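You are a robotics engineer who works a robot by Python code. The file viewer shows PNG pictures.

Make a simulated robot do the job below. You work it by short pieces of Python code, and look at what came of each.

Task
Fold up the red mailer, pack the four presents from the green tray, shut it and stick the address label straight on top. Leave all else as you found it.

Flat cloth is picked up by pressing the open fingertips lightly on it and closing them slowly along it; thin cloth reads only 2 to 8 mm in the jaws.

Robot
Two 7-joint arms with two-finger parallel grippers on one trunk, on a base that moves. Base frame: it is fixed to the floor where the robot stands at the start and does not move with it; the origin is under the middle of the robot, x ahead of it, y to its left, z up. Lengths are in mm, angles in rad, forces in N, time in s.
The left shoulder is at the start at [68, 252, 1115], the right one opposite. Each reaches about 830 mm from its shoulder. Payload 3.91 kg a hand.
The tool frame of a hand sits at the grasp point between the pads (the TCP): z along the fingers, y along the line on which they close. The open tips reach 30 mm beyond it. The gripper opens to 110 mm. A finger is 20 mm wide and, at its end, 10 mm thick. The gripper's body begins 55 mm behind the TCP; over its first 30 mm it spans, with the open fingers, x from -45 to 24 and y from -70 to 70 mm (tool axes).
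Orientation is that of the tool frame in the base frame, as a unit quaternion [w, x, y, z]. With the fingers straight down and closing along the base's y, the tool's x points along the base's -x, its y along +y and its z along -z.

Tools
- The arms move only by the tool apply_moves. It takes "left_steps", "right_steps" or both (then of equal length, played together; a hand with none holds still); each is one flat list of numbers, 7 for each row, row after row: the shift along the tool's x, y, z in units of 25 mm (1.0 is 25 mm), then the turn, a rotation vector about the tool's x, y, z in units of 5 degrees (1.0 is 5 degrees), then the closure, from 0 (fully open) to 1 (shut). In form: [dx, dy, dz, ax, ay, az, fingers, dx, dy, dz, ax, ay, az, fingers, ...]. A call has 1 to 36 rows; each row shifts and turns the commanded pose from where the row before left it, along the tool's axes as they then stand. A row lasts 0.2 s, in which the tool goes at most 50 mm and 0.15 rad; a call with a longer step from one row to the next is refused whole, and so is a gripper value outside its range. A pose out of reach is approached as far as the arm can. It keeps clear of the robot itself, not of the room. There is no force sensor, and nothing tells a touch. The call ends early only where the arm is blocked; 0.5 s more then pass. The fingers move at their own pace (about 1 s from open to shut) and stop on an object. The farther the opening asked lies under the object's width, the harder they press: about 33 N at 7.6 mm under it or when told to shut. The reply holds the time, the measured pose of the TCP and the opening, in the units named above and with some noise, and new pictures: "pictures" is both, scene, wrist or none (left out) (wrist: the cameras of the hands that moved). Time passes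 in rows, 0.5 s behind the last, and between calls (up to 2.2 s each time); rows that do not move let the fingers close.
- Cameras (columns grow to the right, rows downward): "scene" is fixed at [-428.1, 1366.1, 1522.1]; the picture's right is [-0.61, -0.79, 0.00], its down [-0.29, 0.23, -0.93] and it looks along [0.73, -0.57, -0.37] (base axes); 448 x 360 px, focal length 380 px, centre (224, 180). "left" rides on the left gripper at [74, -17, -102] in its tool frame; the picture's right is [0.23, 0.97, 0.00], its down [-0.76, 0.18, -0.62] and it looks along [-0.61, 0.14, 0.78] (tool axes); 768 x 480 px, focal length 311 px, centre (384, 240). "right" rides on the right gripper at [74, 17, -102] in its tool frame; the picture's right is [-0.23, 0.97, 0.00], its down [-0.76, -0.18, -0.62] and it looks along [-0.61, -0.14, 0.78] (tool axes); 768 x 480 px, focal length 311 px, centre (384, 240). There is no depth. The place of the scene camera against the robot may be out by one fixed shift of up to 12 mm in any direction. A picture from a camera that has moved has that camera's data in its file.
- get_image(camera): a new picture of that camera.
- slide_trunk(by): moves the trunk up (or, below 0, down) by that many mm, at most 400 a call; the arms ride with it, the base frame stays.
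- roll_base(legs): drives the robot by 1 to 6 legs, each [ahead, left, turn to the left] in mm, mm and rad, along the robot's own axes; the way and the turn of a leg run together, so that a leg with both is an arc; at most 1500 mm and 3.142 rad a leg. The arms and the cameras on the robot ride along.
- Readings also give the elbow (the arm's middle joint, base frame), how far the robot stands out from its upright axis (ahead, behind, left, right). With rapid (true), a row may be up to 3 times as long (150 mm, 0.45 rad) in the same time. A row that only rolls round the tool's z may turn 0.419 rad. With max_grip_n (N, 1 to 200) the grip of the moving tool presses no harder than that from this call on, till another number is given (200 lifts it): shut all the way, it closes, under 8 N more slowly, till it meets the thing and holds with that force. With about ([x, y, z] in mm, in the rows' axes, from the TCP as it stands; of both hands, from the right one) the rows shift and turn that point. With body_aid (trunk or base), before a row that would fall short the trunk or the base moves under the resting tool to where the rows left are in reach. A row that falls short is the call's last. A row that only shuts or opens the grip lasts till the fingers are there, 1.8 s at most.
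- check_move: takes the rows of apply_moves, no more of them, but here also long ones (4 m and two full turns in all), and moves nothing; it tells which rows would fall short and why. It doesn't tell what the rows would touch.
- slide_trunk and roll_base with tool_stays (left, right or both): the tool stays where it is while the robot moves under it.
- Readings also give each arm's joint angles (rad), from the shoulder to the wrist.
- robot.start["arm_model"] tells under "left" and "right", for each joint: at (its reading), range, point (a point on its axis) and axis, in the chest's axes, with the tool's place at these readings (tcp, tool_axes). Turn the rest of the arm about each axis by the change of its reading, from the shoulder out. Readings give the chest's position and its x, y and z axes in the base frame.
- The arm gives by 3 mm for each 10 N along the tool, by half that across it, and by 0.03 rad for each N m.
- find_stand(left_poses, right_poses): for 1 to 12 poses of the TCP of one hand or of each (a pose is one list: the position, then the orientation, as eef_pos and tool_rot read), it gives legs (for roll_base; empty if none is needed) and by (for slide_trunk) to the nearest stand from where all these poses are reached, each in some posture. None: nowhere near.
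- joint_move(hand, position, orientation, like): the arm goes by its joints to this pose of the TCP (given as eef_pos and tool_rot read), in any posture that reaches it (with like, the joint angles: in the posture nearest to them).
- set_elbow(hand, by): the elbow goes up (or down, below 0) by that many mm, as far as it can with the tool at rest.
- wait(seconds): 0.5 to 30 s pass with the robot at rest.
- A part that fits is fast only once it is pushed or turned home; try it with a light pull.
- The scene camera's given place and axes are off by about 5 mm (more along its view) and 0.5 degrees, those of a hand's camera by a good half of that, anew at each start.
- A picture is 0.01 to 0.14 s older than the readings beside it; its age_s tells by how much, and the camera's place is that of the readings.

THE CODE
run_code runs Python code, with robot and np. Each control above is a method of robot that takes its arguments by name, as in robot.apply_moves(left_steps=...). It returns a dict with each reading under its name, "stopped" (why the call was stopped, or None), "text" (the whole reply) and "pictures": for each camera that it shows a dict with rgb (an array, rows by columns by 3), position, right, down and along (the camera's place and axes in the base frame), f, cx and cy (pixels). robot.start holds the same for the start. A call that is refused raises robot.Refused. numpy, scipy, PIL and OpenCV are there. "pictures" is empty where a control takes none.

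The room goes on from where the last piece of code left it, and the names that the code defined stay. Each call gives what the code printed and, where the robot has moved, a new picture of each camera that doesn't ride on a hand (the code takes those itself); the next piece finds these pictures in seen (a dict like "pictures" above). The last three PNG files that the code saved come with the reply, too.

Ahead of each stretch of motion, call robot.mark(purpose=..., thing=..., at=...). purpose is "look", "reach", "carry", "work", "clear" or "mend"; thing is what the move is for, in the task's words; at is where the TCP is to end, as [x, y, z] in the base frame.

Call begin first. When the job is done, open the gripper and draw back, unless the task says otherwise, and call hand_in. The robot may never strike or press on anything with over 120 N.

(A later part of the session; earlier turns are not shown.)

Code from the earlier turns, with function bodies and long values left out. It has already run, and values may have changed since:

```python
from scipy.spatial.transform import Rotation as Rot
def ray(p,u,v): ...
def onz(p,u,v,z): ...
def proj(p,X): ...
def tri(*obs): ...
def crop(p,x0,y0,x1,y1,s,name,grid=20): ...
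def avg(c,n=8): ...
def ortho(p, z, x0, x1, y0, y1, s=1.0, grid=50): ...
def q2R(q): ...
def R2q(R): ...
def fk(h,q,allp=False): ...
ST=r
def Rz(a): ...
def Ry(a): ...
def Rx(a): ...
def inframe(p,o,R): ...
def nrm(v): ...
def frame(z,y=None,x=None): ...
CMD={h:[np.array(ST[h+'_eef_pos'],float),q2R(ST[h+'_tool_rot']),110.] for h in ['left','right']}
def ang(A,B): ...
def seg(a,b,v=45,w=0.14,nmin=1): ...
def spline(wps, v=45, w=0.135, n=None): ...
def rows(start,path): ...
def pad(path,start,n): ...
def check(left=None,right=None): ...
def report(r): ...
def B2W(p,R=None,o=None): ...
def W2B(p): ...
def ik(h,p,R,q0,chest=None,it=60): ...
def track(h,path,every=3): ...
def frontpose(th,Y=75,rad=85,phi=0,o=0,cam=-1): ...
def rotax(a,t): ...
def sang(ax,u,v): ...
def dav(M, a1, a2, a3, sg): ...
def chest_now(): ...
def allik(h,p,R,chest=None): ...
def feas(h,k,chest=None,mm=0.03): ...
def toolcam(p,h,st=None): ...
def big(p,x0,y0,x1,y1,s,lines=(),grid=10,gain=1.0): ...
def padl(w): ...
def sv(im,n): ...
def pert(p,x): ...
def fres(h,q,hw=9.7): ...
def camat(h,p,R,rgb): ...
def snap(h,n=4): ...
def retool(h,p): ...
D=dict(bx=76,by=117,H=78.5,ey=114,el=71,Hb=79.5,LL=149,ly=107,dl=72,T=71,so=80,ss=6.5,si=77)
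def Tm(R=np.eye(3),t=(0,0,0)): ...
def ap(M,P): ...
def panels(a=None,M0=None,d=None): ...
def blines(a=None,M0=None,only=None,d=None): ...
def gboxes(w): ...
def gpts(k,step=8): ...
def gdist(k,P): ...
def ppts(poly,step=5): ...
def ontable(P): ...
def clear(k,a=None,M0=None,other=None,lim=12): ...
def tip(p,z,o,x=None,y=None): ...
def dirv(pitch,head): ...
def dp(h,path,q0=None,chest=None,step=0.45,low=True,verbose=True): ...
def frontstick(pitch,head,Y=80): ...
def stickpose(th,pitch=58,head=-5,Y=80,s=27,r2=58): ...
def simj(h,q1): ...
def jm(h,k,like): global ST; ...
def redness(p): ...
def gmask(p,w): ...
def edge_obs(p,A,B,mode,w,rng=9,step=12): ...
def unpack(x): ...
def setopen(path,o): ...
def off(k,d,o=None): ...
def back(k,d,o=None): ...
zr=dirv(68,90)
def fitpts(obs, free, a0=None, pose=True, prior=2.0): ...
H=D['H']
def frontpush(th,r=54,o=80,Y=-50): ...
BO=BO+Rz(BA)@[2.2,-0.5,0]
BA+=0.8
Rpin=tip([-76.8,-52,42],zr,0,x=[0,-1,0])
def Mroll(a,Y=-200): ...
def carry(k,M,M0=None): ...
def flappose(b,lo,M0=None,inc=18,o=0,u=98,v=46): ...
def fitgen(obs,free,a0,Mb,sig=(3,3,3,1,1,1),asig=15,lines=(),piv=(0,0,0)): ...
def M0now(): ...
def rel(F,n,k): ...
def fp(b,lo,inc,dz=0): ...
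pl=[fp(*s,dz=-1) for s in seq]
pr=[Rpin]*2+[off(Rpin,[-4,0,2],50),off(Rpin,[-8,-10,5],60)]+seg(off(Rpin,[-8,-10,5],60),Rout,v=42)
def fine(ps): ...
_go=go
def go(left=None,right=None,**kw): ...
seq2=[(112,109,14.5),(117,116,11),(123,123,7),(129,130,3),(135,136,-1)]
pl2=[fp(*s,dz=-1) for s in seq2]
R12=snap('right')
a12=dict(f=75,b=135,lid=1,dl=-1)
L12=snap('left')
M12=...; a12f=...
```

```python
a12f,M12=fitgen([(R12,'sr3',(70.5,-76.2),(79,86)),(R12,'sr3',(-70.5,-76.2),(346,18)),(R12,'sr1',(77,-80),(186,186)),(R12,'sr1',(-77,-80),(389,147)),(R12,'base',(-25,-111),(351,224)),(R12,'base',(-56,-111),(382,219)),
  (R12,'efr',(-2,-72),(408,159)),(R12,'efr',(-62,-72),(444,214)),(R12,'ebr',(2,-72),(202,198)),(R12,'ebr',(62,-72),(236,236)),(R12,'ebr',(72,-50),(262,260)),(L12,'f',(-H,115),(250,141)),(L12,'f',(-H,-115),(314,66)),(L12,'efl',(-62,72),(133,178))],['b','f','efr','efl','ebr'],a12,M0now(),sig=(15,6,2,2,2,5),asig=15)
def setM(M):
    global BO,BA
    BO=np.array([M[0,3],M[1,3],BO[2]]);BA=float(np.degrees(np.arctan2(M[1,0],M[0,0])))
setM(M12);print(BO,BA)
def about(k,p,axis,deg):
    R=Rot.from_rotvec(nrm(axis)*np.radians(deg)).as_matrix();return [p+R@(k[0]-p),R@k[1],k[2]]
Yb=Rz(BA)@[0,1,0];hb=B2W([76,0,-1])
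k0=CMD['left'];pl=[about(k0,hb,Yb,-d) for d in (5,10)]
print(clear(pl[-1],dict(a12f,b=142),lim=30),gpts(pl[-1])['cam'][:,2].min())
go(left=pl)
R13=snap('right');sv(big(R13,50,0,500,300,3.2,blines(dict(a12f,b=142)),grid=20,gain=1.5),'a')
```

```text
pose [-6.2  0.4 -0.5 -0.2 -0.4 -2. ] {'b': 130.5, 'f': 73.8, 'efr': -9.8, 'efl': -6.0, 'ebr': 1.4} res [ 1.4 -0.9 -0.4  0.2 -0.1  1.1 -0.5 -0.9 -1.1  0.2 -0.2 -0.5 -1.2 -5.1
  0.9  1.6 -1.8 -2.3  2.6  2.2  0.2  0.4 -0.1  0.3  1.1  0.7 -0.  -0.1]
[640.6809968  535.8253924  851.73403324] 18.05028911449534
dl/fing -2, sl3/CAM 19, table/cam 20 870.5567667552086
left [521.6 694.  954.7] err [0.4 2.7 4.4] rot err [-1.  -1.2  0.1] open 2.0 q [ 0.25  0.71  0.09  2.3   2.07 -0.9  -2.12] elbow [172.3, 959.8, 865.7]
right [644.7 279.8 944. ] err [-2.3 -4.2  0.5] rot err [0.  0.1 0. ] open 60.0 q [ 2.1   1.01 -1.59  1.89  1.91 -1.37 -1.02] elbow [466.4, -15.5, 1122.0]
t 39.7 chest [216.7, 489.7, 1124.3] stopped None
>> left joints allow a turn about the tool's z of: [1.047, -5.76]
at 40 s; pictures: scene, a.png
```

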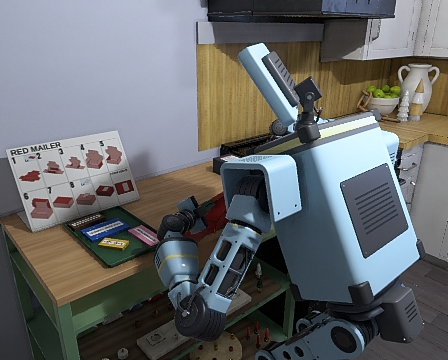

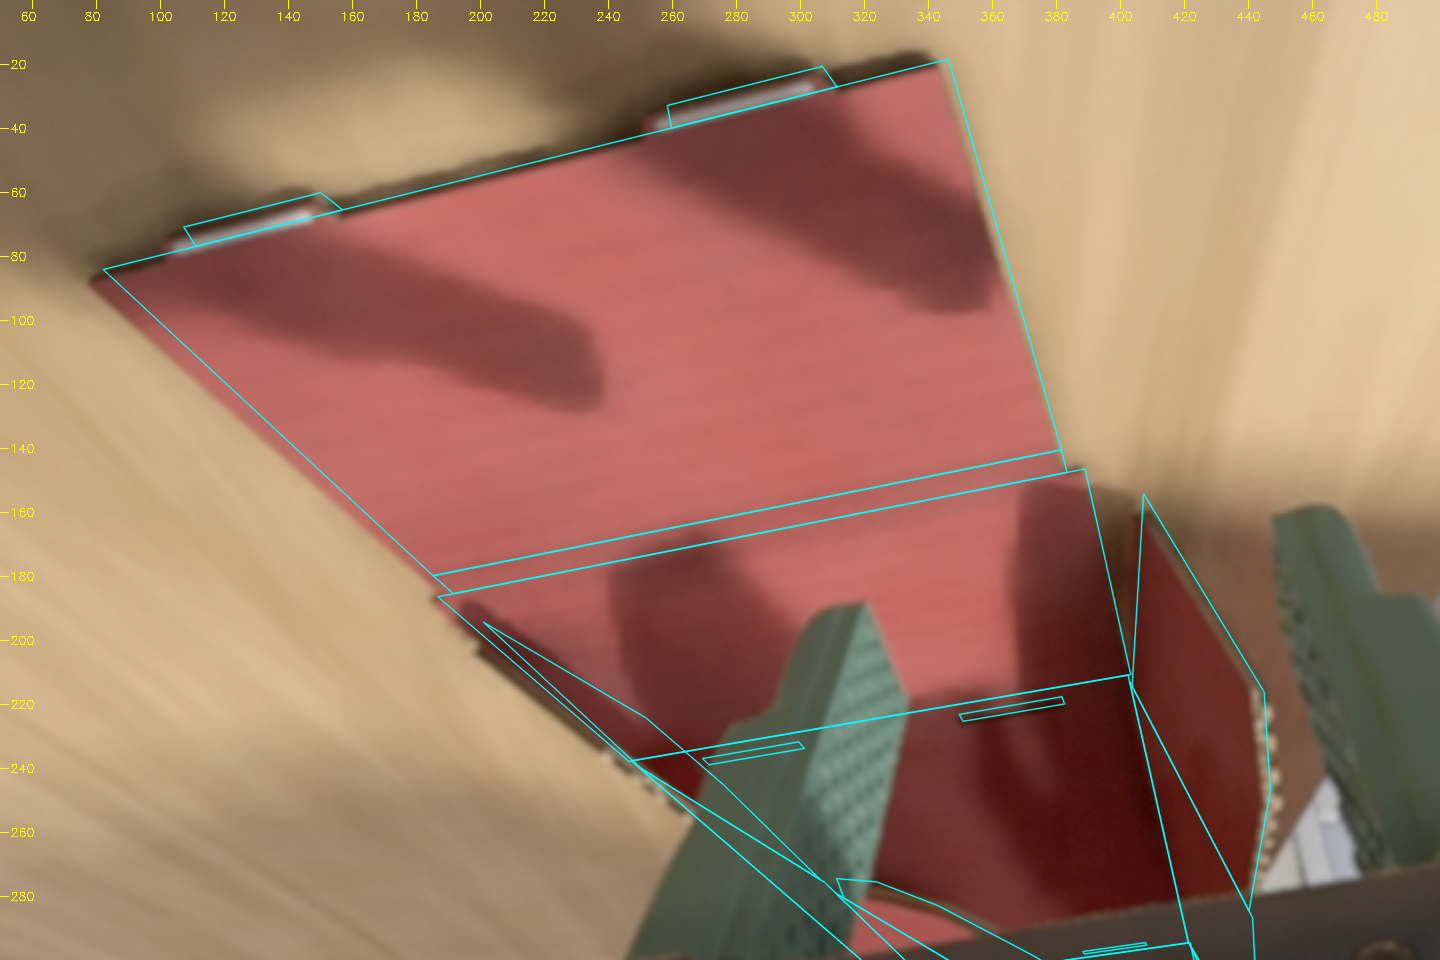

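```python
k0=CMD['left'];_,F=panels(dict(b=141,lid=0,dl=-1));print(rel(F,'dl',k0))
uu,vv=rel(F,'dl',k0)[0][:2]
pl=[off(flappose(b,b+1,inc=i,u=95,v=50),[0,0,0.5]) for b,i in ((134,-1),(126,0),(118,1),(110,2),(102,3),(94,4),(86,4),(79,4))]
print((pl[0][0]-about(k0,hb,Yb,7)[0]).round(1))
Rin=tip([-94,-52,42],zr,80,x=[0,-1,0]);R0_=off(CMD['right'],[-8,0,0],80)
pr=[R0_]*4+spline([R0_,Rin],v=38)
t=check(left=pl,right=pr)
if 'every row' in t:
    robot.mark(purpose='work',thing='red mailer back wall',at=pl[-1][0].tolist())
    go(left=pl,right=pr)
R14=snap('right');a14=dict(f=74,b=79,lid=1,dl=4,efr=-10,efl=-6,ebr=-8,ebl=-8)
sv(big(R14,0,0,768,400,2,blines(a14),grid=50,gain=1.5),'a')
```

```text
(array([92.57227729, 47.81056776, 13.11897514]), array([ 1.481428  , -4.97417436, -1.49286136]))
[ 7.1  4.4 10.9]
every row is in reach
left [ 680.6  745.2 1025.5] err [-0.2 -0.1  1.5] rot err [ 0.3 -0.1 -0.4] open 1.9 q [ 0.99  0.94 -0.36  1.83  2.33 -0.86 -0.96] elbow [327.8, 1009.8, 942.2]
right [573.9 447.4 919.3] err [ 3.   0.8 -2.2] rot err [-0.2 -0.1  0.3] open 80.4 q [ 2.1   0.65 -1.66  2.09  1.71 -1.15 -0.44] elbow [540.1, 76.4, 1118.1]
t 42.9 chest [215.1, 488.4, 1123.3] stopped None
>> left joints allow a turn about the tool's z of: [2.269, -4.363]
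>> right joints allow a turn about the tool's z of: [3.491, -2.443]
at 43 s; pictures: scene, a.png
```

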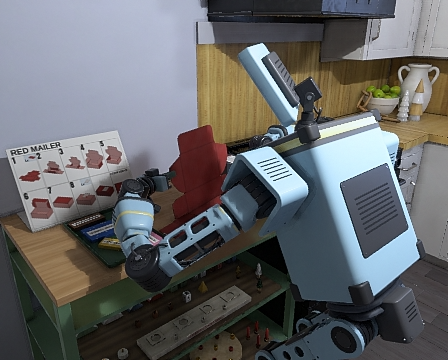

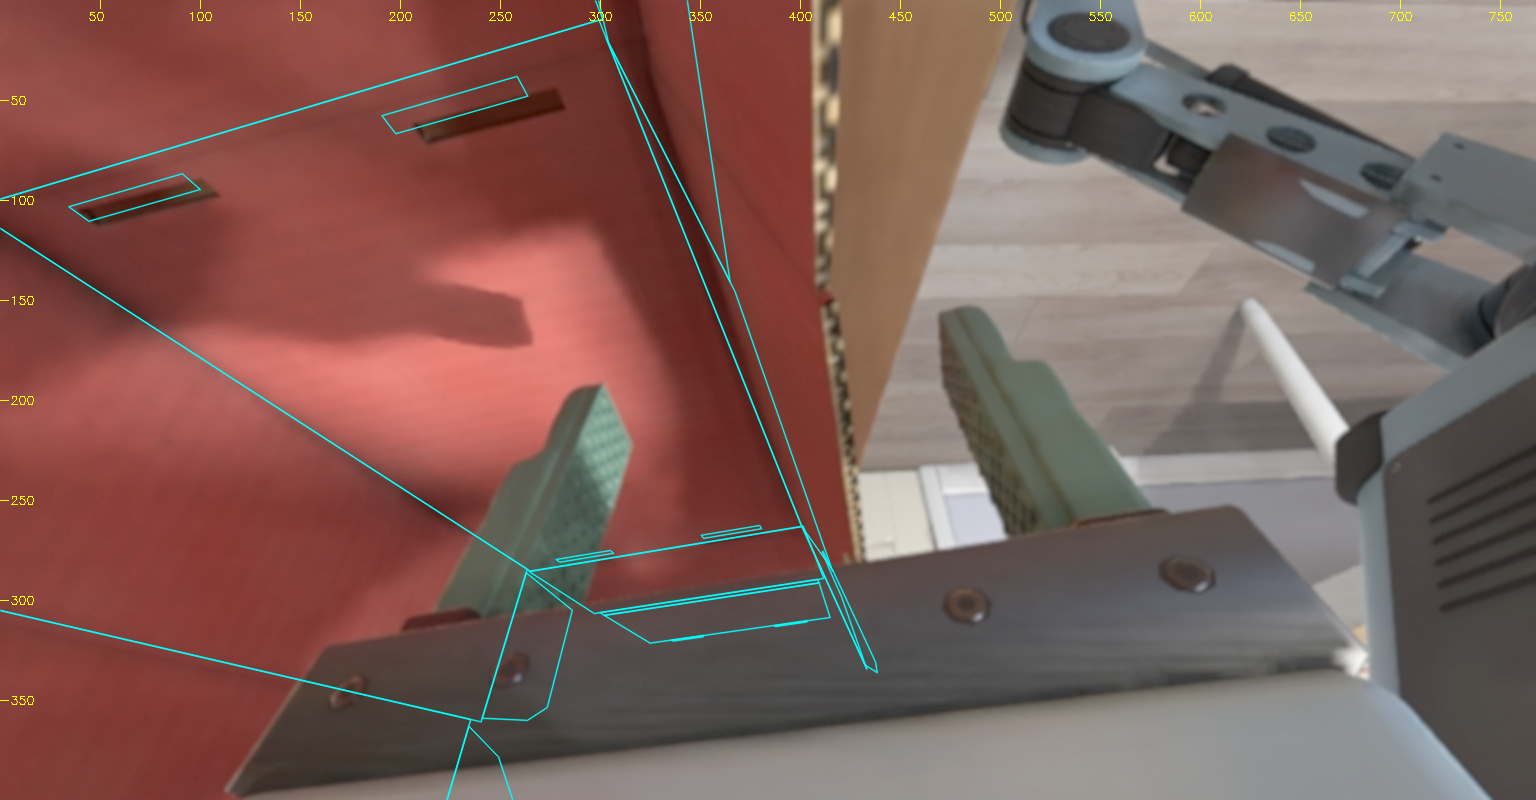

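```python
L14=snap('left')
sv(big(R14,0,0,450,330,3.2,grid=20,gain=1.7),'a')
a14f,M14=fitgen([(R14,'base',(56,-111),(42,109)),(R14,'base',(25,-111),(104,94)),(R14,'base',(-25,-111),(210,67)),(R14,'base',(-56,-111),(280,49)),(R14,'f',(-H,-115),(409,149))],['f'],a14,M0now(),sig=(15,6,1,1,1,5),asig=5,
   lines=[(R14,'f',(-H,-115),(-H,115),(425,270))])
sv(big(R14,0,0,768,400,2,blines(a14f,M14),grid=50,gain=1.5),'b')
sv(big(L14,0,0,768,400,2,blines(a14f,M14),grid=50,gain=1.2),'c')
```

```text
pose [-0.3  1.5  0.6 -0.8 -2.6 -2.6] {'f': 72.9} res [ 0.4 -0.   0.6 -0.8 -0.1 -0.4 -1.5  0.2  0.2  0.2 -0.2]
at 43 s; pictures: a.png, b.png, c.png
```

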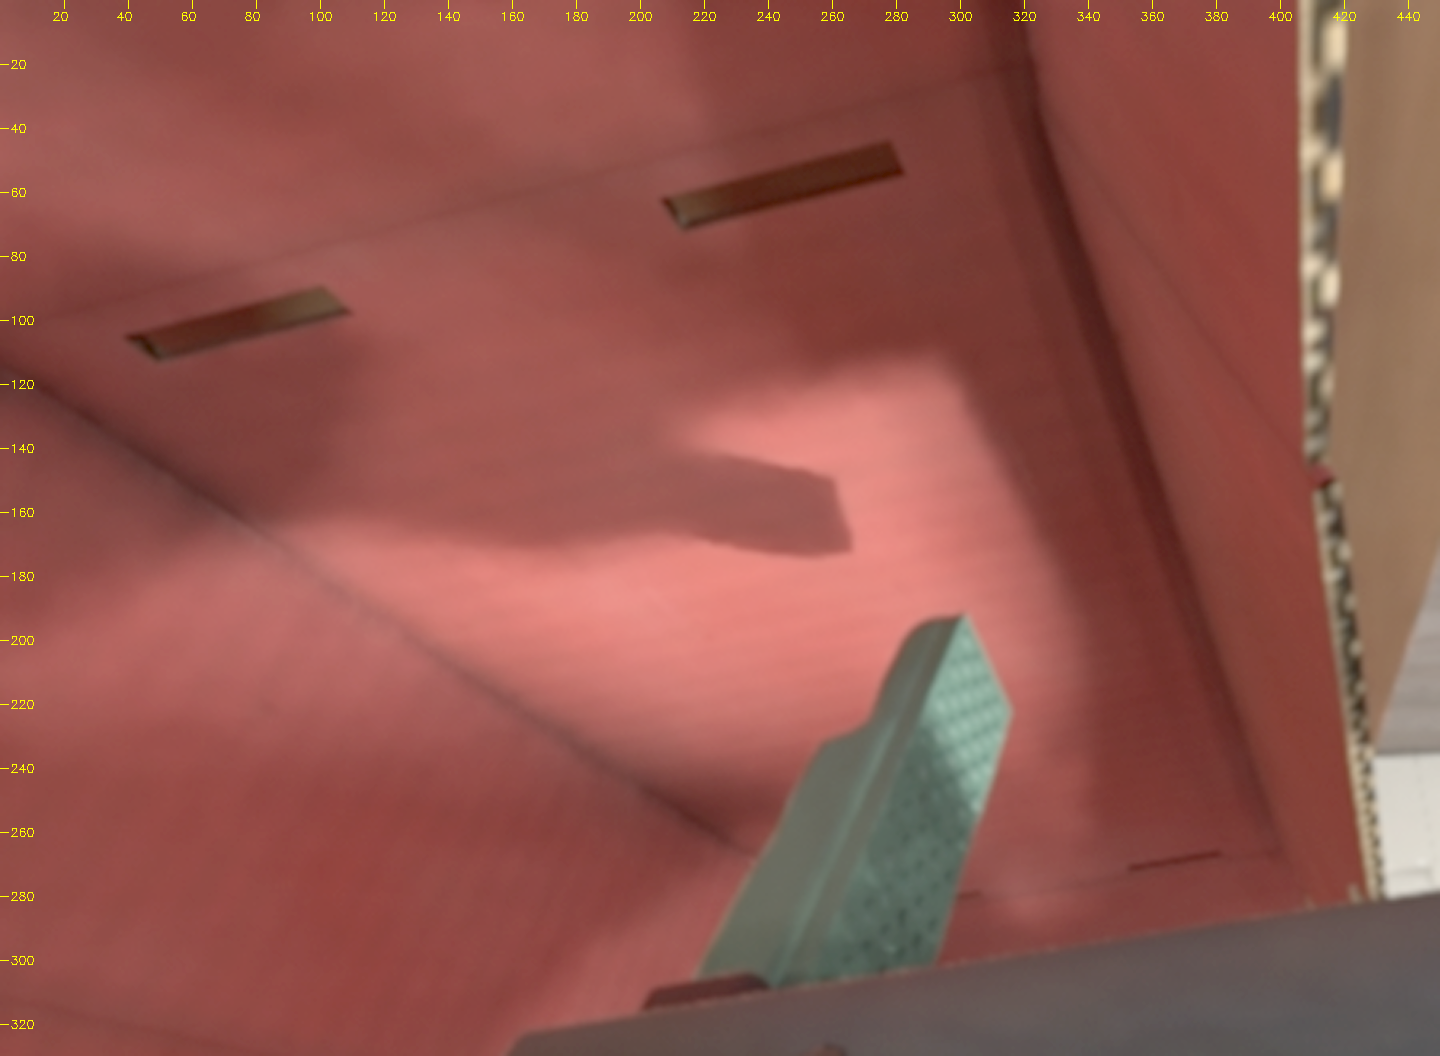

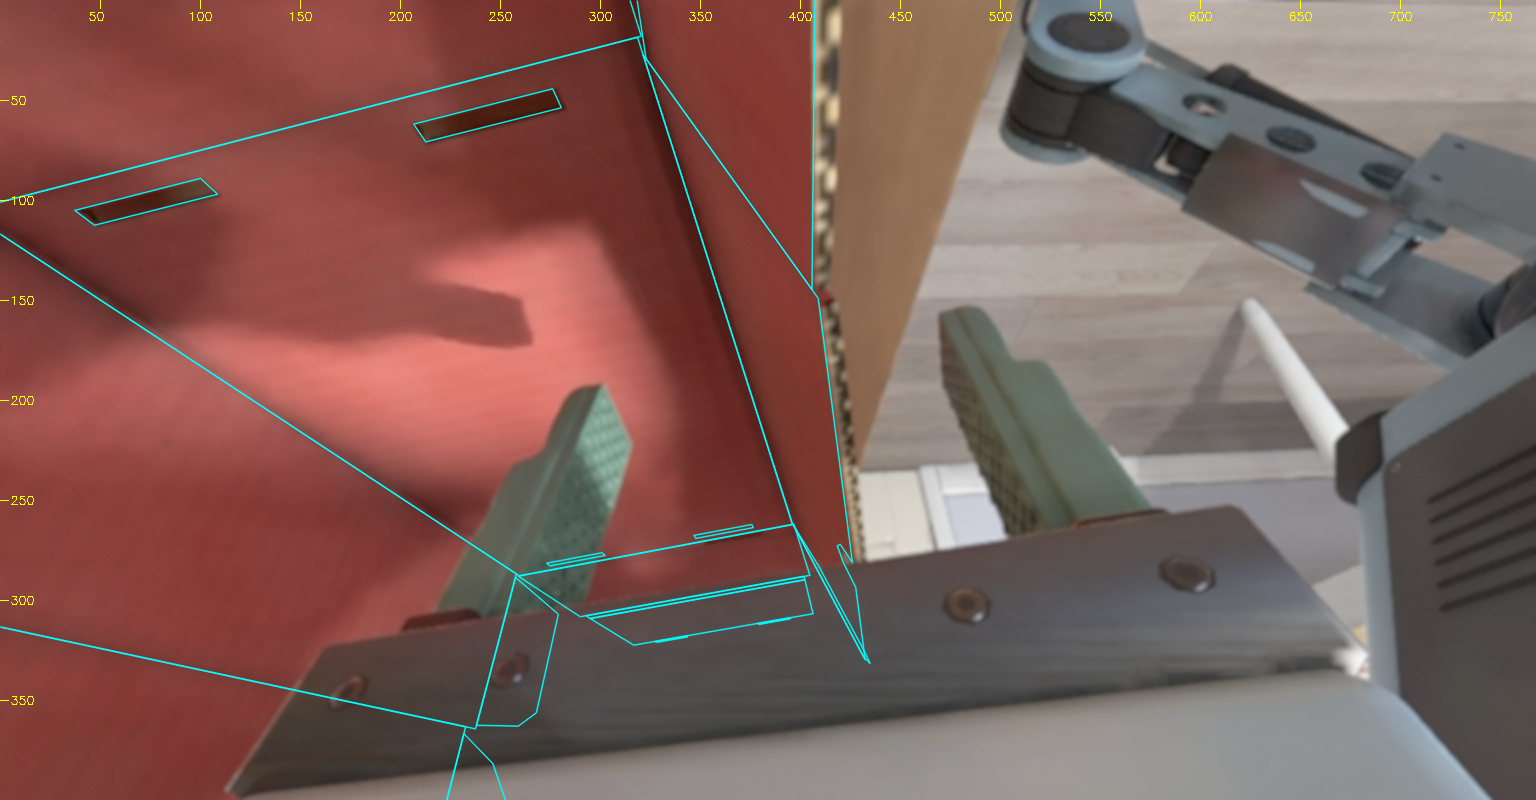

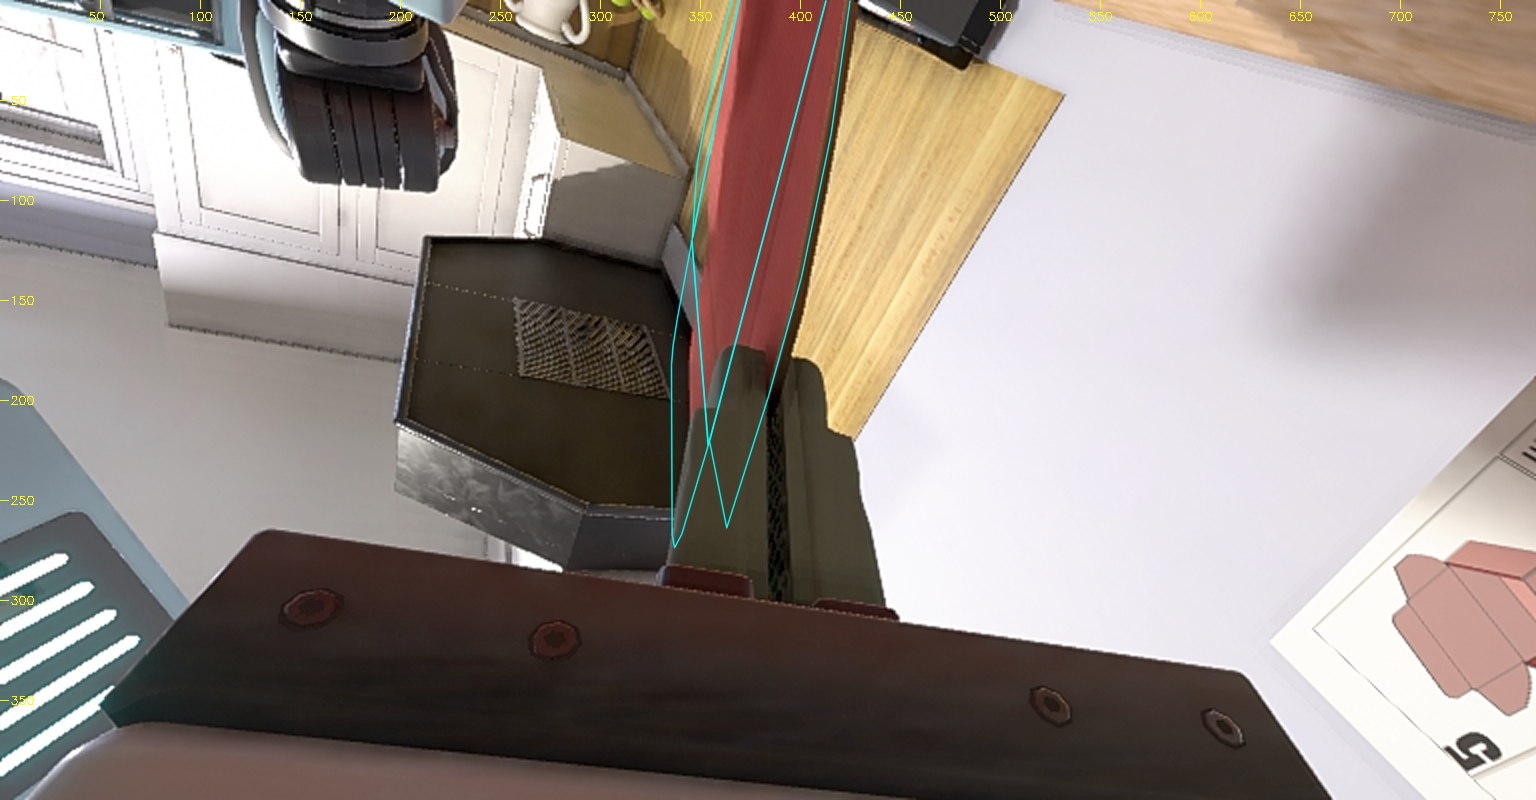

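```python
a14f,M14=fitgen([(R14,'base',(56,-111),(44,109)),(R14,'base',(25,-111),(105,94)),(R14,'base',(-25,-111),(210,67)),(R14,'base',(-56,-111),(280,49)),(R14,'f',(-H,-115),(409,149)),(R14,'base',(-25,111),(352,271)),(R14,'base',(-56,111),(381,267))],['f'],a14,M0now(),sig=(15,6,1,1,3,5),asig=5,
   lines=[(R14,'f',(-H,-115),(-H,115),(425,270))],piv=(-76,0,0))
setM(M14);print(BO,BA)
def earstick(side,end,phi,wall,d,r=56,hz=48,xdir=(-1,0,0),gap=0):
    # shut fingers touching the ear's outer face; d points from tip to wrist (box axes)
    n=('ef' if end=='f' else 'eb')+side;s=1 if side=='l' else -1
    _,F=panels({end:wall,n:phi},np.eye(4));M=F[n];sx=-1 if end=='f' else 1
    c=ap(M,[sx*hz,s*r,-1.3]);nout=-M[:3,2];R=frame(-nrm(d),x=xdir)
    corners=np.array([[a*10,b*10,0] for a in(1,-1) for b in(1,-1)]+[[a*10,b*10,-26] for a in(1,-1) for b in(1,-1)])@R.T
    p=c+nout*(gap-(corners@nout).min())
    return B2W(p-30*R[:,2],R,0)
def dd(tilt,psi,s=1): return Rz(psi*s)@np.array([0,s*np.sin(np.radians(tilt)),np.cos(np.radians(tilt))])
phis=[-10,5,20,35,50,65,80,95,110,125,140]
def wallb(phi,b0=72): return b0+16*min(1,max(0,phi+10)/65)*np.cos(np.radians(phi))
be=[]
for ph in phis:
    tilt=np.interp(ph,[30,110],[48,22]);psi=np.interp(ph,[5,100],[0,40])
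    k=earstick('l','b',ph,wallb(ph),dd(tilt,psi),xdir=Rz(psi*0.3)@[-1,0,0]);be.append(k)
    print(ph,round(wallb(ph)),W2B(k[0]+30*k[1][:,2]).round(),clear(k,dict(f=90,b=wallb(ph),ebl=ph),other=Rpin,lim=22))
dp('left',be,q0=np.array(ST['left_joint angles']))
fe=[]
for ph in phis:
    k=earstick('l','f',ph,87,[0.1,0.1,1]);fe.append(k)
    print(ph,W2B(k[0]+30*k[1][:,2]).round(),clear(k,dict(f=87,b=72,ebl=72,efl=ph),other=Rpin,lim=22))
dp('left',fe,q0=np.array(ST['left_joint angles']));
```

```text
pose [-2.7  3.7  0.7 -0.  -2.  -2. ] {'f': 73.3} res [ 0.1  0.8  0.5 -0.2  0.4 -0.6 -0.5 -0.6 -0.5  0.3 -1.1  0.4 -1.  -0.9
  1.5]
[637.68020508 535.99231013 851.73403324] 16.08255337907159
-10 72 [119. 167.  36.] ebl/fing 2, dl/BODY 6, other 244
5 76 [ 99. 172.  44.] ebl/fing 2, dl/BODY 11, other 241
20 79 [ 80. 172.  48.] ebl/fing 1, dl/BODY 12, other 233
35 81 [ 64. 169.  51.] ebl/fing 1, dl/BODY 9, other 223
50 81 [ 50. 162.  52.] ebl/fing 2, dl/BODY 20, other 203
65 79 [ 42. 152.  56.] ebl/fing 2, other 181
80 75 [ 38. 138.  60.] ebl/fing 2, other 156
95 71 [ 39. 122.  64.] ebl/fing 2, other 130
110 67 [ 44. 106.  66.] ebl/fing 2, other 107
125 63 [52. 92. 67.] ebl/fing 2, other 95
140 60 [62. 79. 64.] ebl/fing 2, other 85
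left jumps 0 min margin 0.27 at 6 psi 68..72 q0 [ 1.37  0.94 -0.82  1.68  1.81 -1.17  0.7 ] qN [ 1.76  0.68 -1.17  2.01  1.21 -1.53  1.7 ] elb [ 380. 1007.  991.] [ 475.  942. 1039.]
-10 [-105.  167.   47.] efl/fing 3, other 153
5 [-90. 172.  47.] efl/fing 1, other 157
20 [-75. 173.  48.] efl/fing 2, other 157
35 [-61. 171.  49.] efl/fing 2, other 153
50 [-46. 163.  50.] efl/fing 1, other 145
65 [-34. 152.  50.] efl/fing 1, other 134
80 [-26. 137.  51.] efl/fing 2, other 120
95 [-22. 122.  51.] efl/fing 1, other 104
110 [-21. 109.  51.] efl/fing 2, other 91
125 [-24.  95.  51.] efl/fing 2, other 77
140 [-31.  82.  50.] efl/fing 2, other 64
left jumps 0 min margin 0.12 at 0 psi 68..88 q0 [ 1.57  0.8  -1.01  2.4   1.55 -1.83  1.73] qN [ 2.05  0.61 -1.52  2.    1.66 -1.51  1.61] elb [ 433.  975. 1008.] [ 498.  924. 1108.]
at 43 s; pictures: none, as the robot has not moved
```

```python
def Rhold(f,o=0):
    k=tip([-76.5,-52,42],zr,o,x=[0,-1,0]);return about(k,B2W([-76.5,0,-1]),Rz(BA)@[0,1,0],f-90)
be=[]
phis=[-10,5,20,35,50,65,80,95,110,122,134,145]
for ph in phis:
    tilt=np.interp(ph,[30,110],[52,22]);psi=np.interp(ph,[5,100],[0,40])
    be.append(earstick('l','b',ph,wallb(ph),dd(tilt,psi),xdir=Rz(psi*0.3)@[-1,0,0]))
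k0=CMD['left'];k1=about(k0,B2W([76,0,-1]),Rz(BA)@[0,1,0],4);k1[2]=50
k2=back(k1,52,50)
bpre=off(be[0],[20,6,2])
Rm=seg(k2,bpre,v=1e4,w=1e4,nmin=3)
def tipat(p,R,o): return [B2W(p)-30*R[:,2],R,o]
w3=tipat([130,214,125],Rm[0][1],15);w4=tipat([142,200,70],Rm[1][1],0)
pl=[[k0[0],k0[1],30],k1,k1]+spline([k1,k2,w3,w4,bpre],v=35,w=0.14)
pr=seg(CMD['right'],Rhold(92),v=8,w=0.03);pr=[[k[0],k[1],0] for k in pr]
print(len(pl),len(pr));t=check(left=pl+be,right=pr)
print([clear(k,dict(f=90,b=72,ebl=-8),lim=14) for k in pl[3:]])
if 'every row' in t:
    robot.mark(purpose='reach',thing='red mailer left back ear',at=bpre[0].tolist())
    go(left=pl,right=pr)
    L15=snap('left');R15=snap('right');a15=dict(f=92,b=72,efr=-10,efl=-6,ebr=-8,ebl=-8)
    sv(big(L15,0,0,768,400,2,blines(a15),grid=50,gain=1.3),'a');sv(big(R15,0,0,768,400,2,blines(a15),grid=50,gain=1.5),'b')
```

```text
15 2
every row is in reach
['', '', '', '', '', '', '', '', '', '', '', '']
left [716.8 762.2 906.8] err [-0.5 -1.  -1.8] rot err [ 0.  -0.1  0.1] open 0.0 q [ 1.43  0.96 -0.92  1.58  1.95 -1.1   0.56] elbow [385.6, 1009.5, 1003.5]
right [584.3 455.6 920.3] err [ 0.2  0.9 -1.2] rot err [ 0.3  0.1 -0.1] open 2.7 q [ 2.08  0.61 -1.65  2.01  1.74 -1.16 -0.44] elbow [543.9, 87.5, 1117.0]
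t 46.5 chest [214.6, 490.7, 1124.2] stopped None
>> left joints allow a turn about the tool's z of: [3.491, -2.618]
>> right joints allow a turn about the tool's z of: [4.189, -2.443]
at 47 s; pictures: scene, a.png, b.png
```

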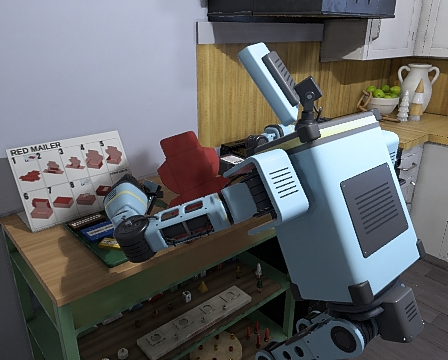

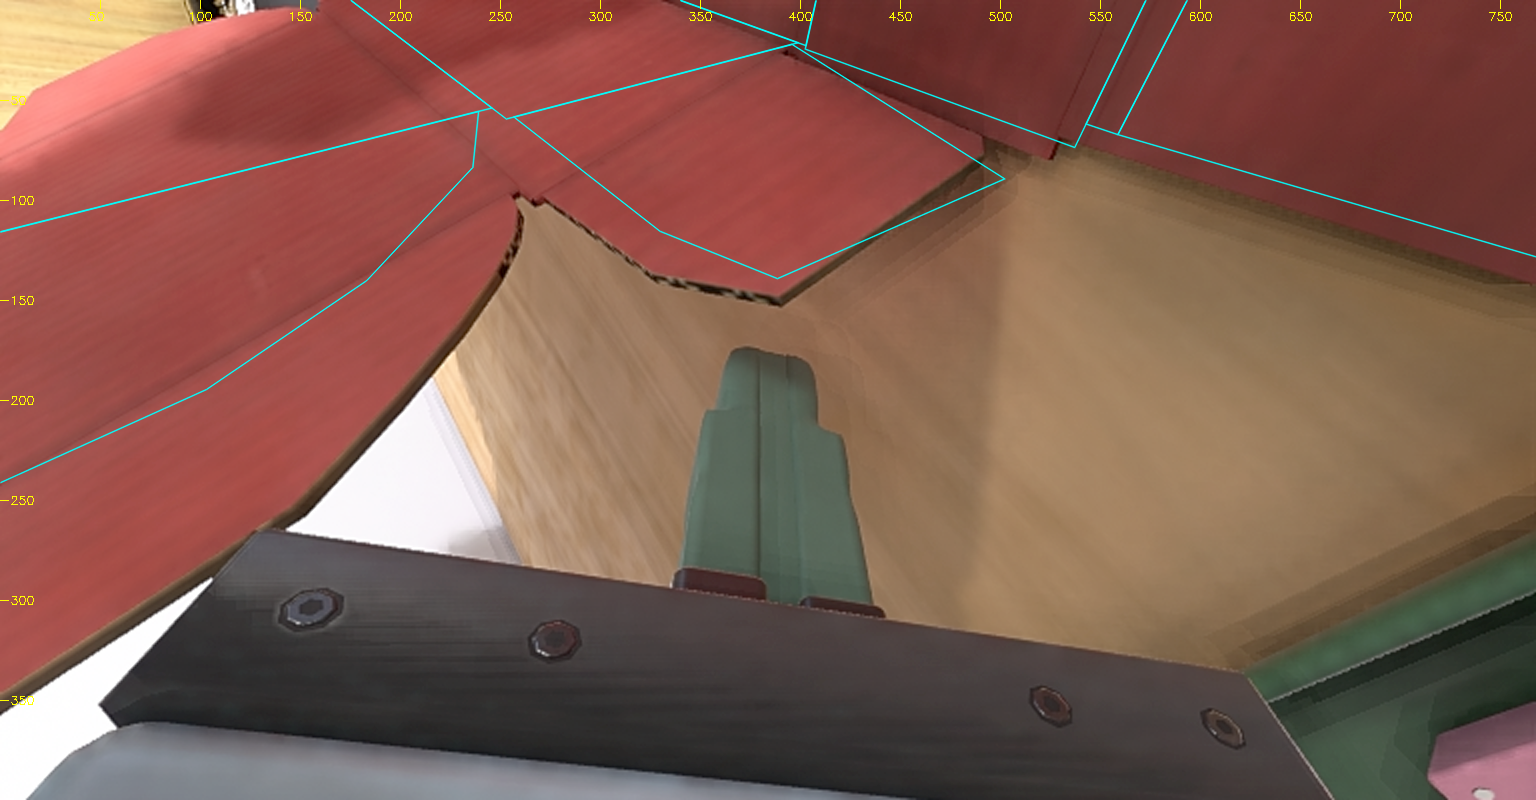

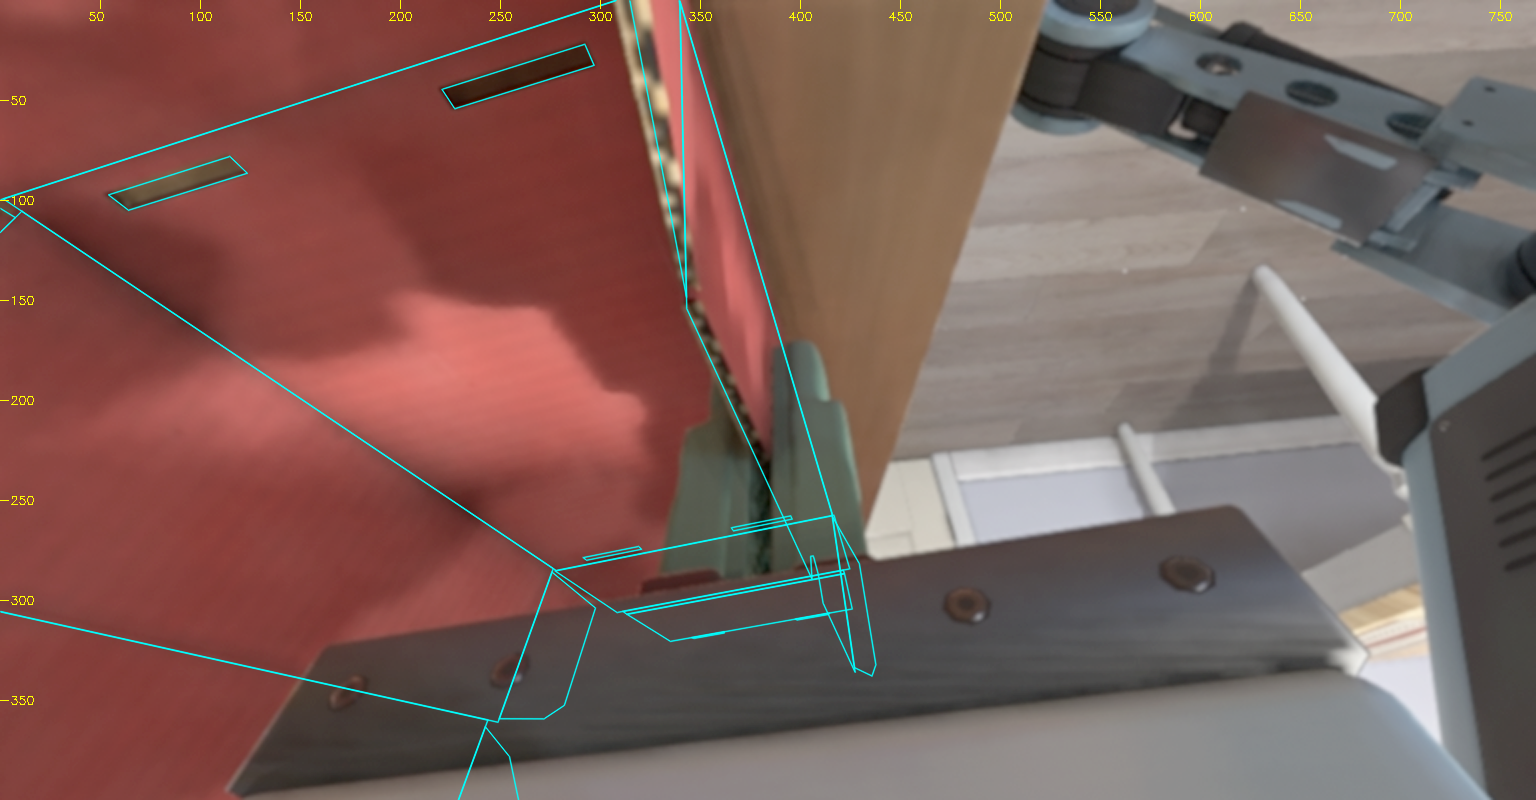

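```python
Hb=D['Hb']
rs=lambda R:[(R,'base',(56,-111),(59,101)),(R,'base',(25,-111),(119,82)),(R,'base',(-25,-111),(224,49)),(R,'base',(-56,-111),(294,27))]
a15f,M15=fitgen(rs(R15)+[(L15,'sl1',(77,80),(526,79)),(L15,'base',(76,116.5),(392,26)),(L15,'lid',(0,107),(257,97)),(L15,'b',(Hb,115),(268,102)),(L15,'ebl',(62,72),(390,149)),(L15,'ebl',(2,72),(491,68)),(L15,'ebl',(72,50),(327,138))],['b','ebl','lid','dl'],dict(a15,b=60,ebl=0),M0now(),sig=(3,3,1,1,1,2),asig=15,
   lines=[(L15,'dl',(3,0),(148,0),(5,221)),(L15,'dl',(40,55),(62,68),(180,225))],piv=(-76,-52,0))
sv(big(L15,0,0,768,400,2,blines(a15f,M15),grid=50,gain=1.3),'a')
```

```text
pose [ 0.5  0.3 -0.   0.5 -0.3 -0.5] {'b': 58.9, 'ebl': 1.4, 'lid': 3.8, 'dl': 3.7} res [-2.1 -1.  -1.  -0.6  0.1  0.   1.1  0.4  1.3  1.5  3.4 -0.9  0.  -1.
 -4.5  0.2 -8.5  0.8 10.5 -0.9  0.8  0.9  0.   0. ]
at 47 s; pictures: a.png
```

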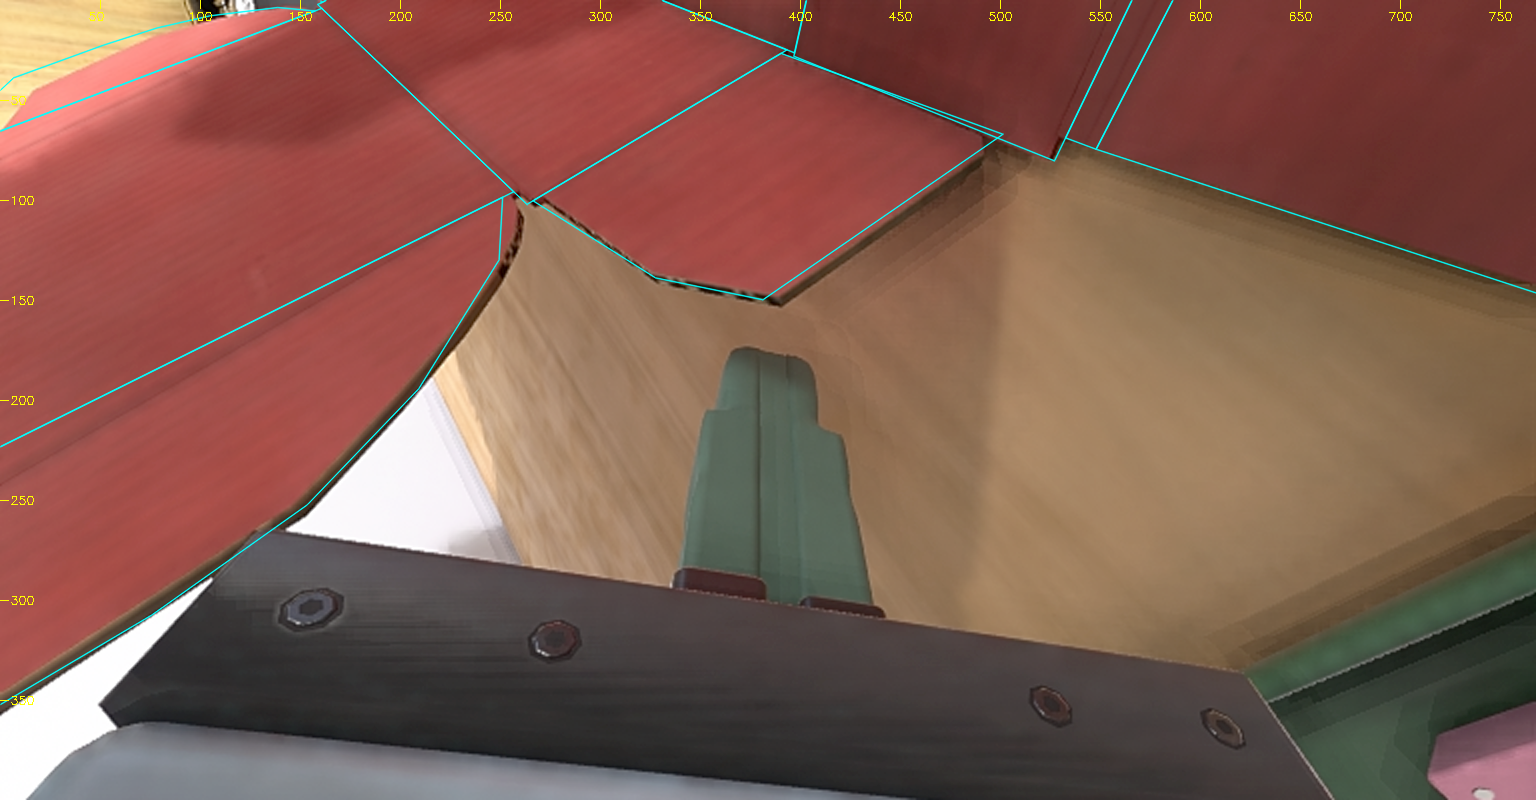

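```python
setM(M15)
def backsweep(side,b0,end=148):
    s=1 if side=='l' else -1;out=[];phis=[-4,10,25,40,55,70,85,100,113,126,138,end]
    for ph in phis:
        tilt=np.interp(ph,[30,110],[50,22]);psi=np.interp(ph,[5,100],[0,40]);b=b0+7*np.cos(np.radians(ph))*np.clip(ph/45,0,1)
        k=earstick(side,'b',ph,b,dd(tilt,psi,s),xdir=Rz(s*psi*0.3)@[-1,0,0],hz=np.interp(ph,[20,90],[42,30]),r=55);out.append((k,ph,b))
    return out
sw=backsweep('l',59)
for k,ph,b in sw: print(ph,round(b),W2B(k[0]+30*k[1][:,2]).round(),clear(k,dict(f=92,b=b,ebl=ph),other=CMD['right'],lim=20))
be=[k for k,_,_ in sw];t=check(left=be)
if 'every row' in t:
    robot.mark(purpose='work',thing='red mailer left back ear',at=be[-1][0].tolist())
    go(left=be)
    L16=snap('left');a16=dict(a15,b=53,ebl=148)
    sv(big(L16,0,0,768,400,2,blines(a16),grid=50,gain=1.4),'a');sv(big(L16,0,0,768,400,2,grid=50,gain=1.4),'b')
```

```text
-4 59 [121. 168.  22.] ebl/fing -1, dl/BODY 12, table/f+ 16, other 251
10 61 [106. 173.  32.] ebl/fing 1, dl/BODY 17, other 248
25 63 [ 88. 172.  40.] ebl/fing 2, other 238
40 64 [ 72. 167.  45.] ebl/fing 1, other 220
55 63 [ 60. 159.  49.] ebl/fing 2, other 197
70 61 [ 51. 147.  52.] ebl/fing 2, other 173
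85 60 [ 46. 133.  54.] ebl/fing 2, other 146
100 58 [ 45. 117.  55.] ebl/fing 2, other 119
113 56 [ 48. 103.  55.] ebl/fing 2, other 102
126 55 [52. 91. 54.] ebl/fing 2, other 92
138 54 [58. 81. 51.] ebl/fing 2, other 84
148 53 [64. 74. 47.] ebl/fing 2, other 79
every row is in reach
left [670.8 632.1 927. ] err [-0.8  1.7  0.9] rot err [-0.3 -0.2 -0. ] open 0.0 q [ 1.73  0.67 -1.2   1.99  1.18 -1.49  1.69] elbow [473.2, 939.9, 1035.7]
right [584.5 455.3 920.4] err [ 0.4  0.6 -1.1] rot err [ 0.4  0.1 -0.4] open 2.7 q [ 2.08  0.62 -1.65  2.02  1.74 -1.16 -0.43] elbow [541.0, 85.6, 1116.7]
t 49.4 chest [214.5, 490.5, 1124.4] stopped None
>> left joints allow a turn about the tool's z of: [4.712, -1.571]
at 49 s; pictures: scene, a.png, b.png
```

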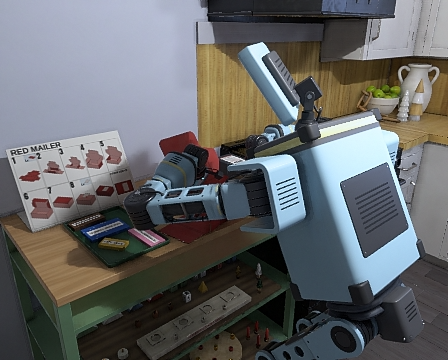

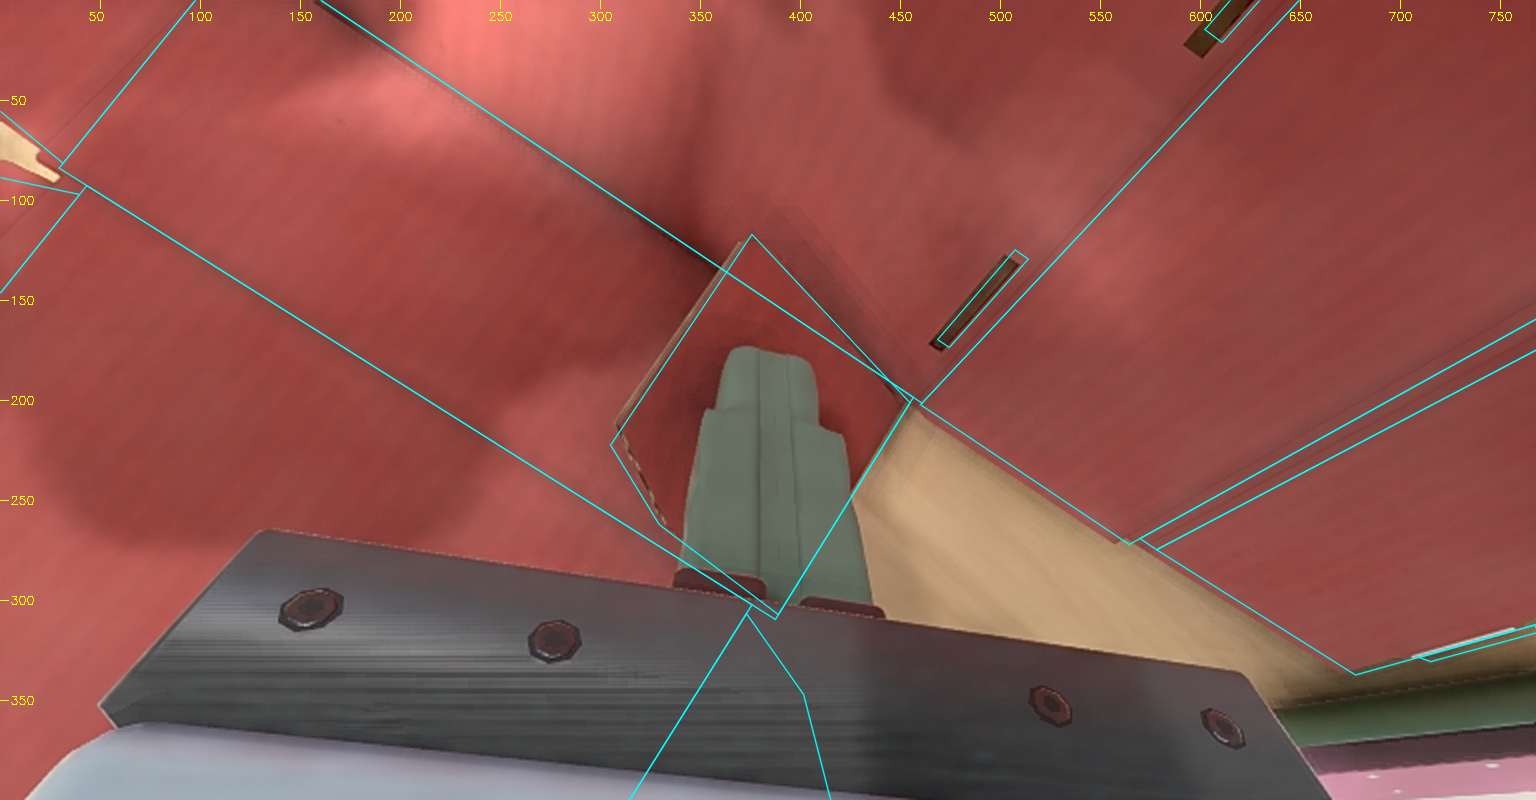

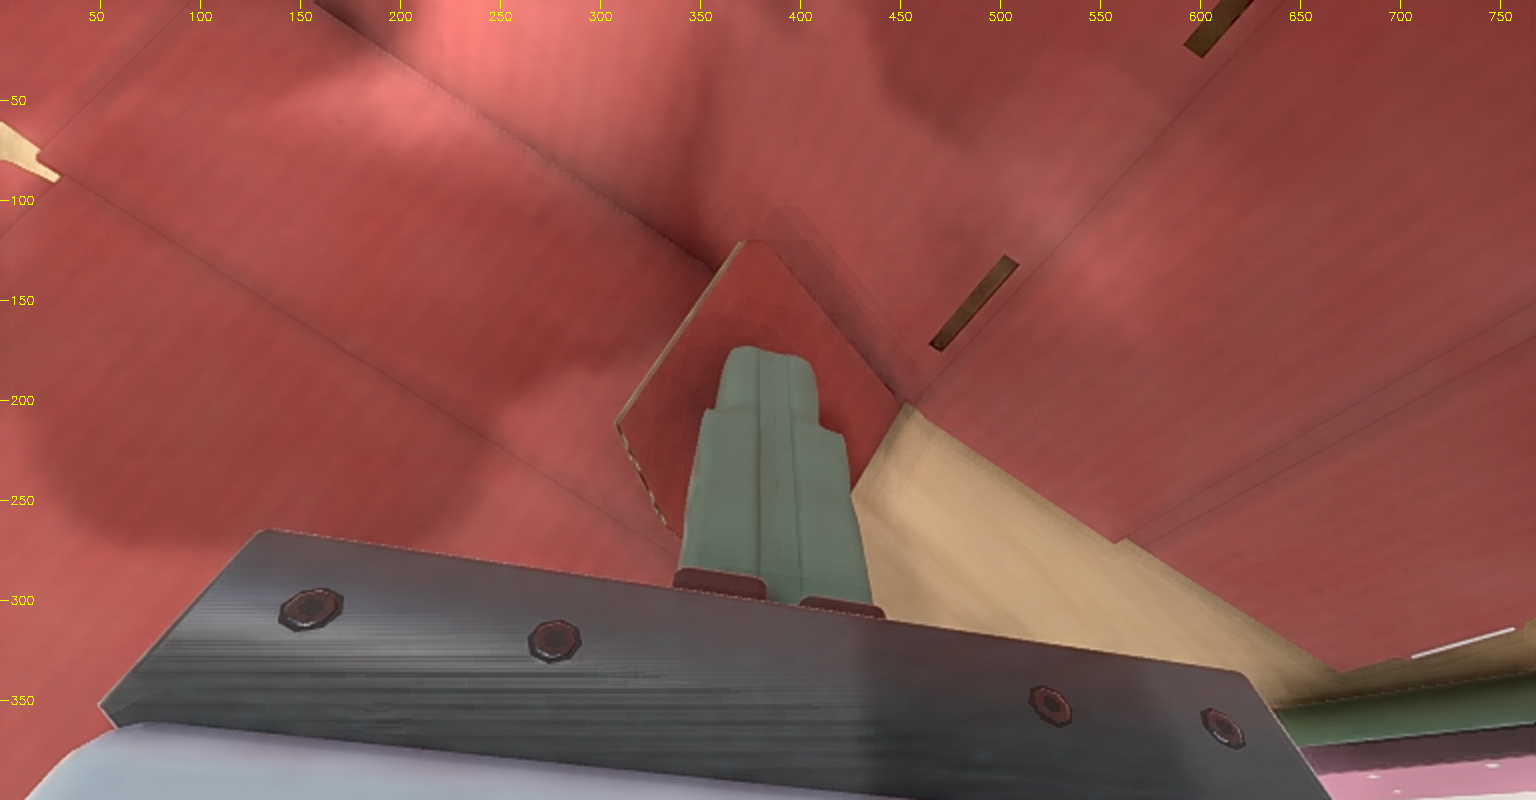

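```python
k157=earstick('l','b',158,52,dd(22,40),xdir=Rz(12)@[-1,0,0],hz=30,r=55)
def frontsweep(side,f,end,e0=-10):
    s=1 if side=='l' else -1
    return [(earstick(side,'f',ph,f,[0.12,s*0.1,1],hz=44,r=55),ph) for ph in [e0,8,26,44,62,80,97,113,128,141,end]]
fs=frontsweep('l',87,155);fpre=off(fs[0][0],[-12,3,0]);Rv=fpre[1]
w1=earstick('l','b',115,57,dd(22,40),xdir=Rz(12)@[-1,0,0],hz=32,r=55)
Rm=seg(w1,fpre,v=1e4,w=1e4,nmin=3)
w2=tipat([18,142,66],Rm[0][1],0);w3=tipat([-55,176,98],Rm[1][1],0);w4=tipat([-108,172,92],Rv,0)
pl=[k157,k157]+spline([k157,w1,w2,w3,w4,fpre],v=36)
pr=[CMD['right']]*5+[Rhold(89.5),Rhold(87)]
t=check(left=pl+[k for k,_ in fs],right=pr);print([clear(k,dict(f=90,b=59,ebl=80,efl=-6),lim=14) for k in pl[3:]])
if 'every row' in t:
    robot.mark(purpose='work',thing='red mailer left back ear',at=k157[0].tolist())
    go(left=pl[:1])
    L17=snap('left');sv(big(L17,200,50,600,350,3,blines(dict(a16,ebl=158,b=52)),grid=20,gain=1.4),'b')
    robot.mark(purpose='reach',thing='red mailer left front ear',at=fpre[0].tolist())
    go(left=pl[2:],right=pr[2:])
    L18=snap('left');a18=dict(f=87,b=59,ebl=80,efl=-6,efr=-10)
    sv(big(L18,0,0,768,400,2,blines(a18),grid=50,gain=1.4),'a')
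```

```text
every row is in reach
['ebl/fing -2', '', '', '', '', '', '']
left [677.5 627.1 920.8] err [-3.   0.6 -0.4] rot err [-0.3 -0.1 -0. ] open 0.0 q [ 1.73  0.65 -1.21  1.96  1.16 -1.48  1.68] elbow [477.3, 935.0, 1032.8]
right [584.6 455.3 920.3] err [ 0.5  0.6 -1.2] rot err [ 0.3  0.  -0.2] open 2.7 q [ 2.08  0.61 -1.65  2.02  1.74 -1.16 -0.43] elbow [541.0, 85.6, 1116.7]
t 50.0 chest [214.7, 490.5, 1124.4] stopped None
>> left joints allow a turn about the tool's z of: [4.712, -1.571]
left [480.7 672.4 924.3] err [-2.4  1.2  0.4] rot err [0.  0.1 0. ] open 0.0 q [ 1.7   0.86 -1.18  2.42  1.59 -1.7   1.74] elbow [431.8, 988.5, 1039.1]
right [579.5 454.4 921. ] err [ 1.1  0.9 -0.5] rot err [0.2 0.1 0. ] open 2.7 q [ 2.09  0.65 -1.66  2.1   1.64 -1.12 -0.37] elbow [540.0, 76.6, 1118.0]
t 52.1 chest [217.0, 489.7, 1124.0] stopped None
>> left joints allow a turn about the tool's z of: [4.712, -1.222]
>> right joints allow a turn about the tool's z of: [3.316, -2.618]
at 52 s; pictures: scene, b.png, a.png
```

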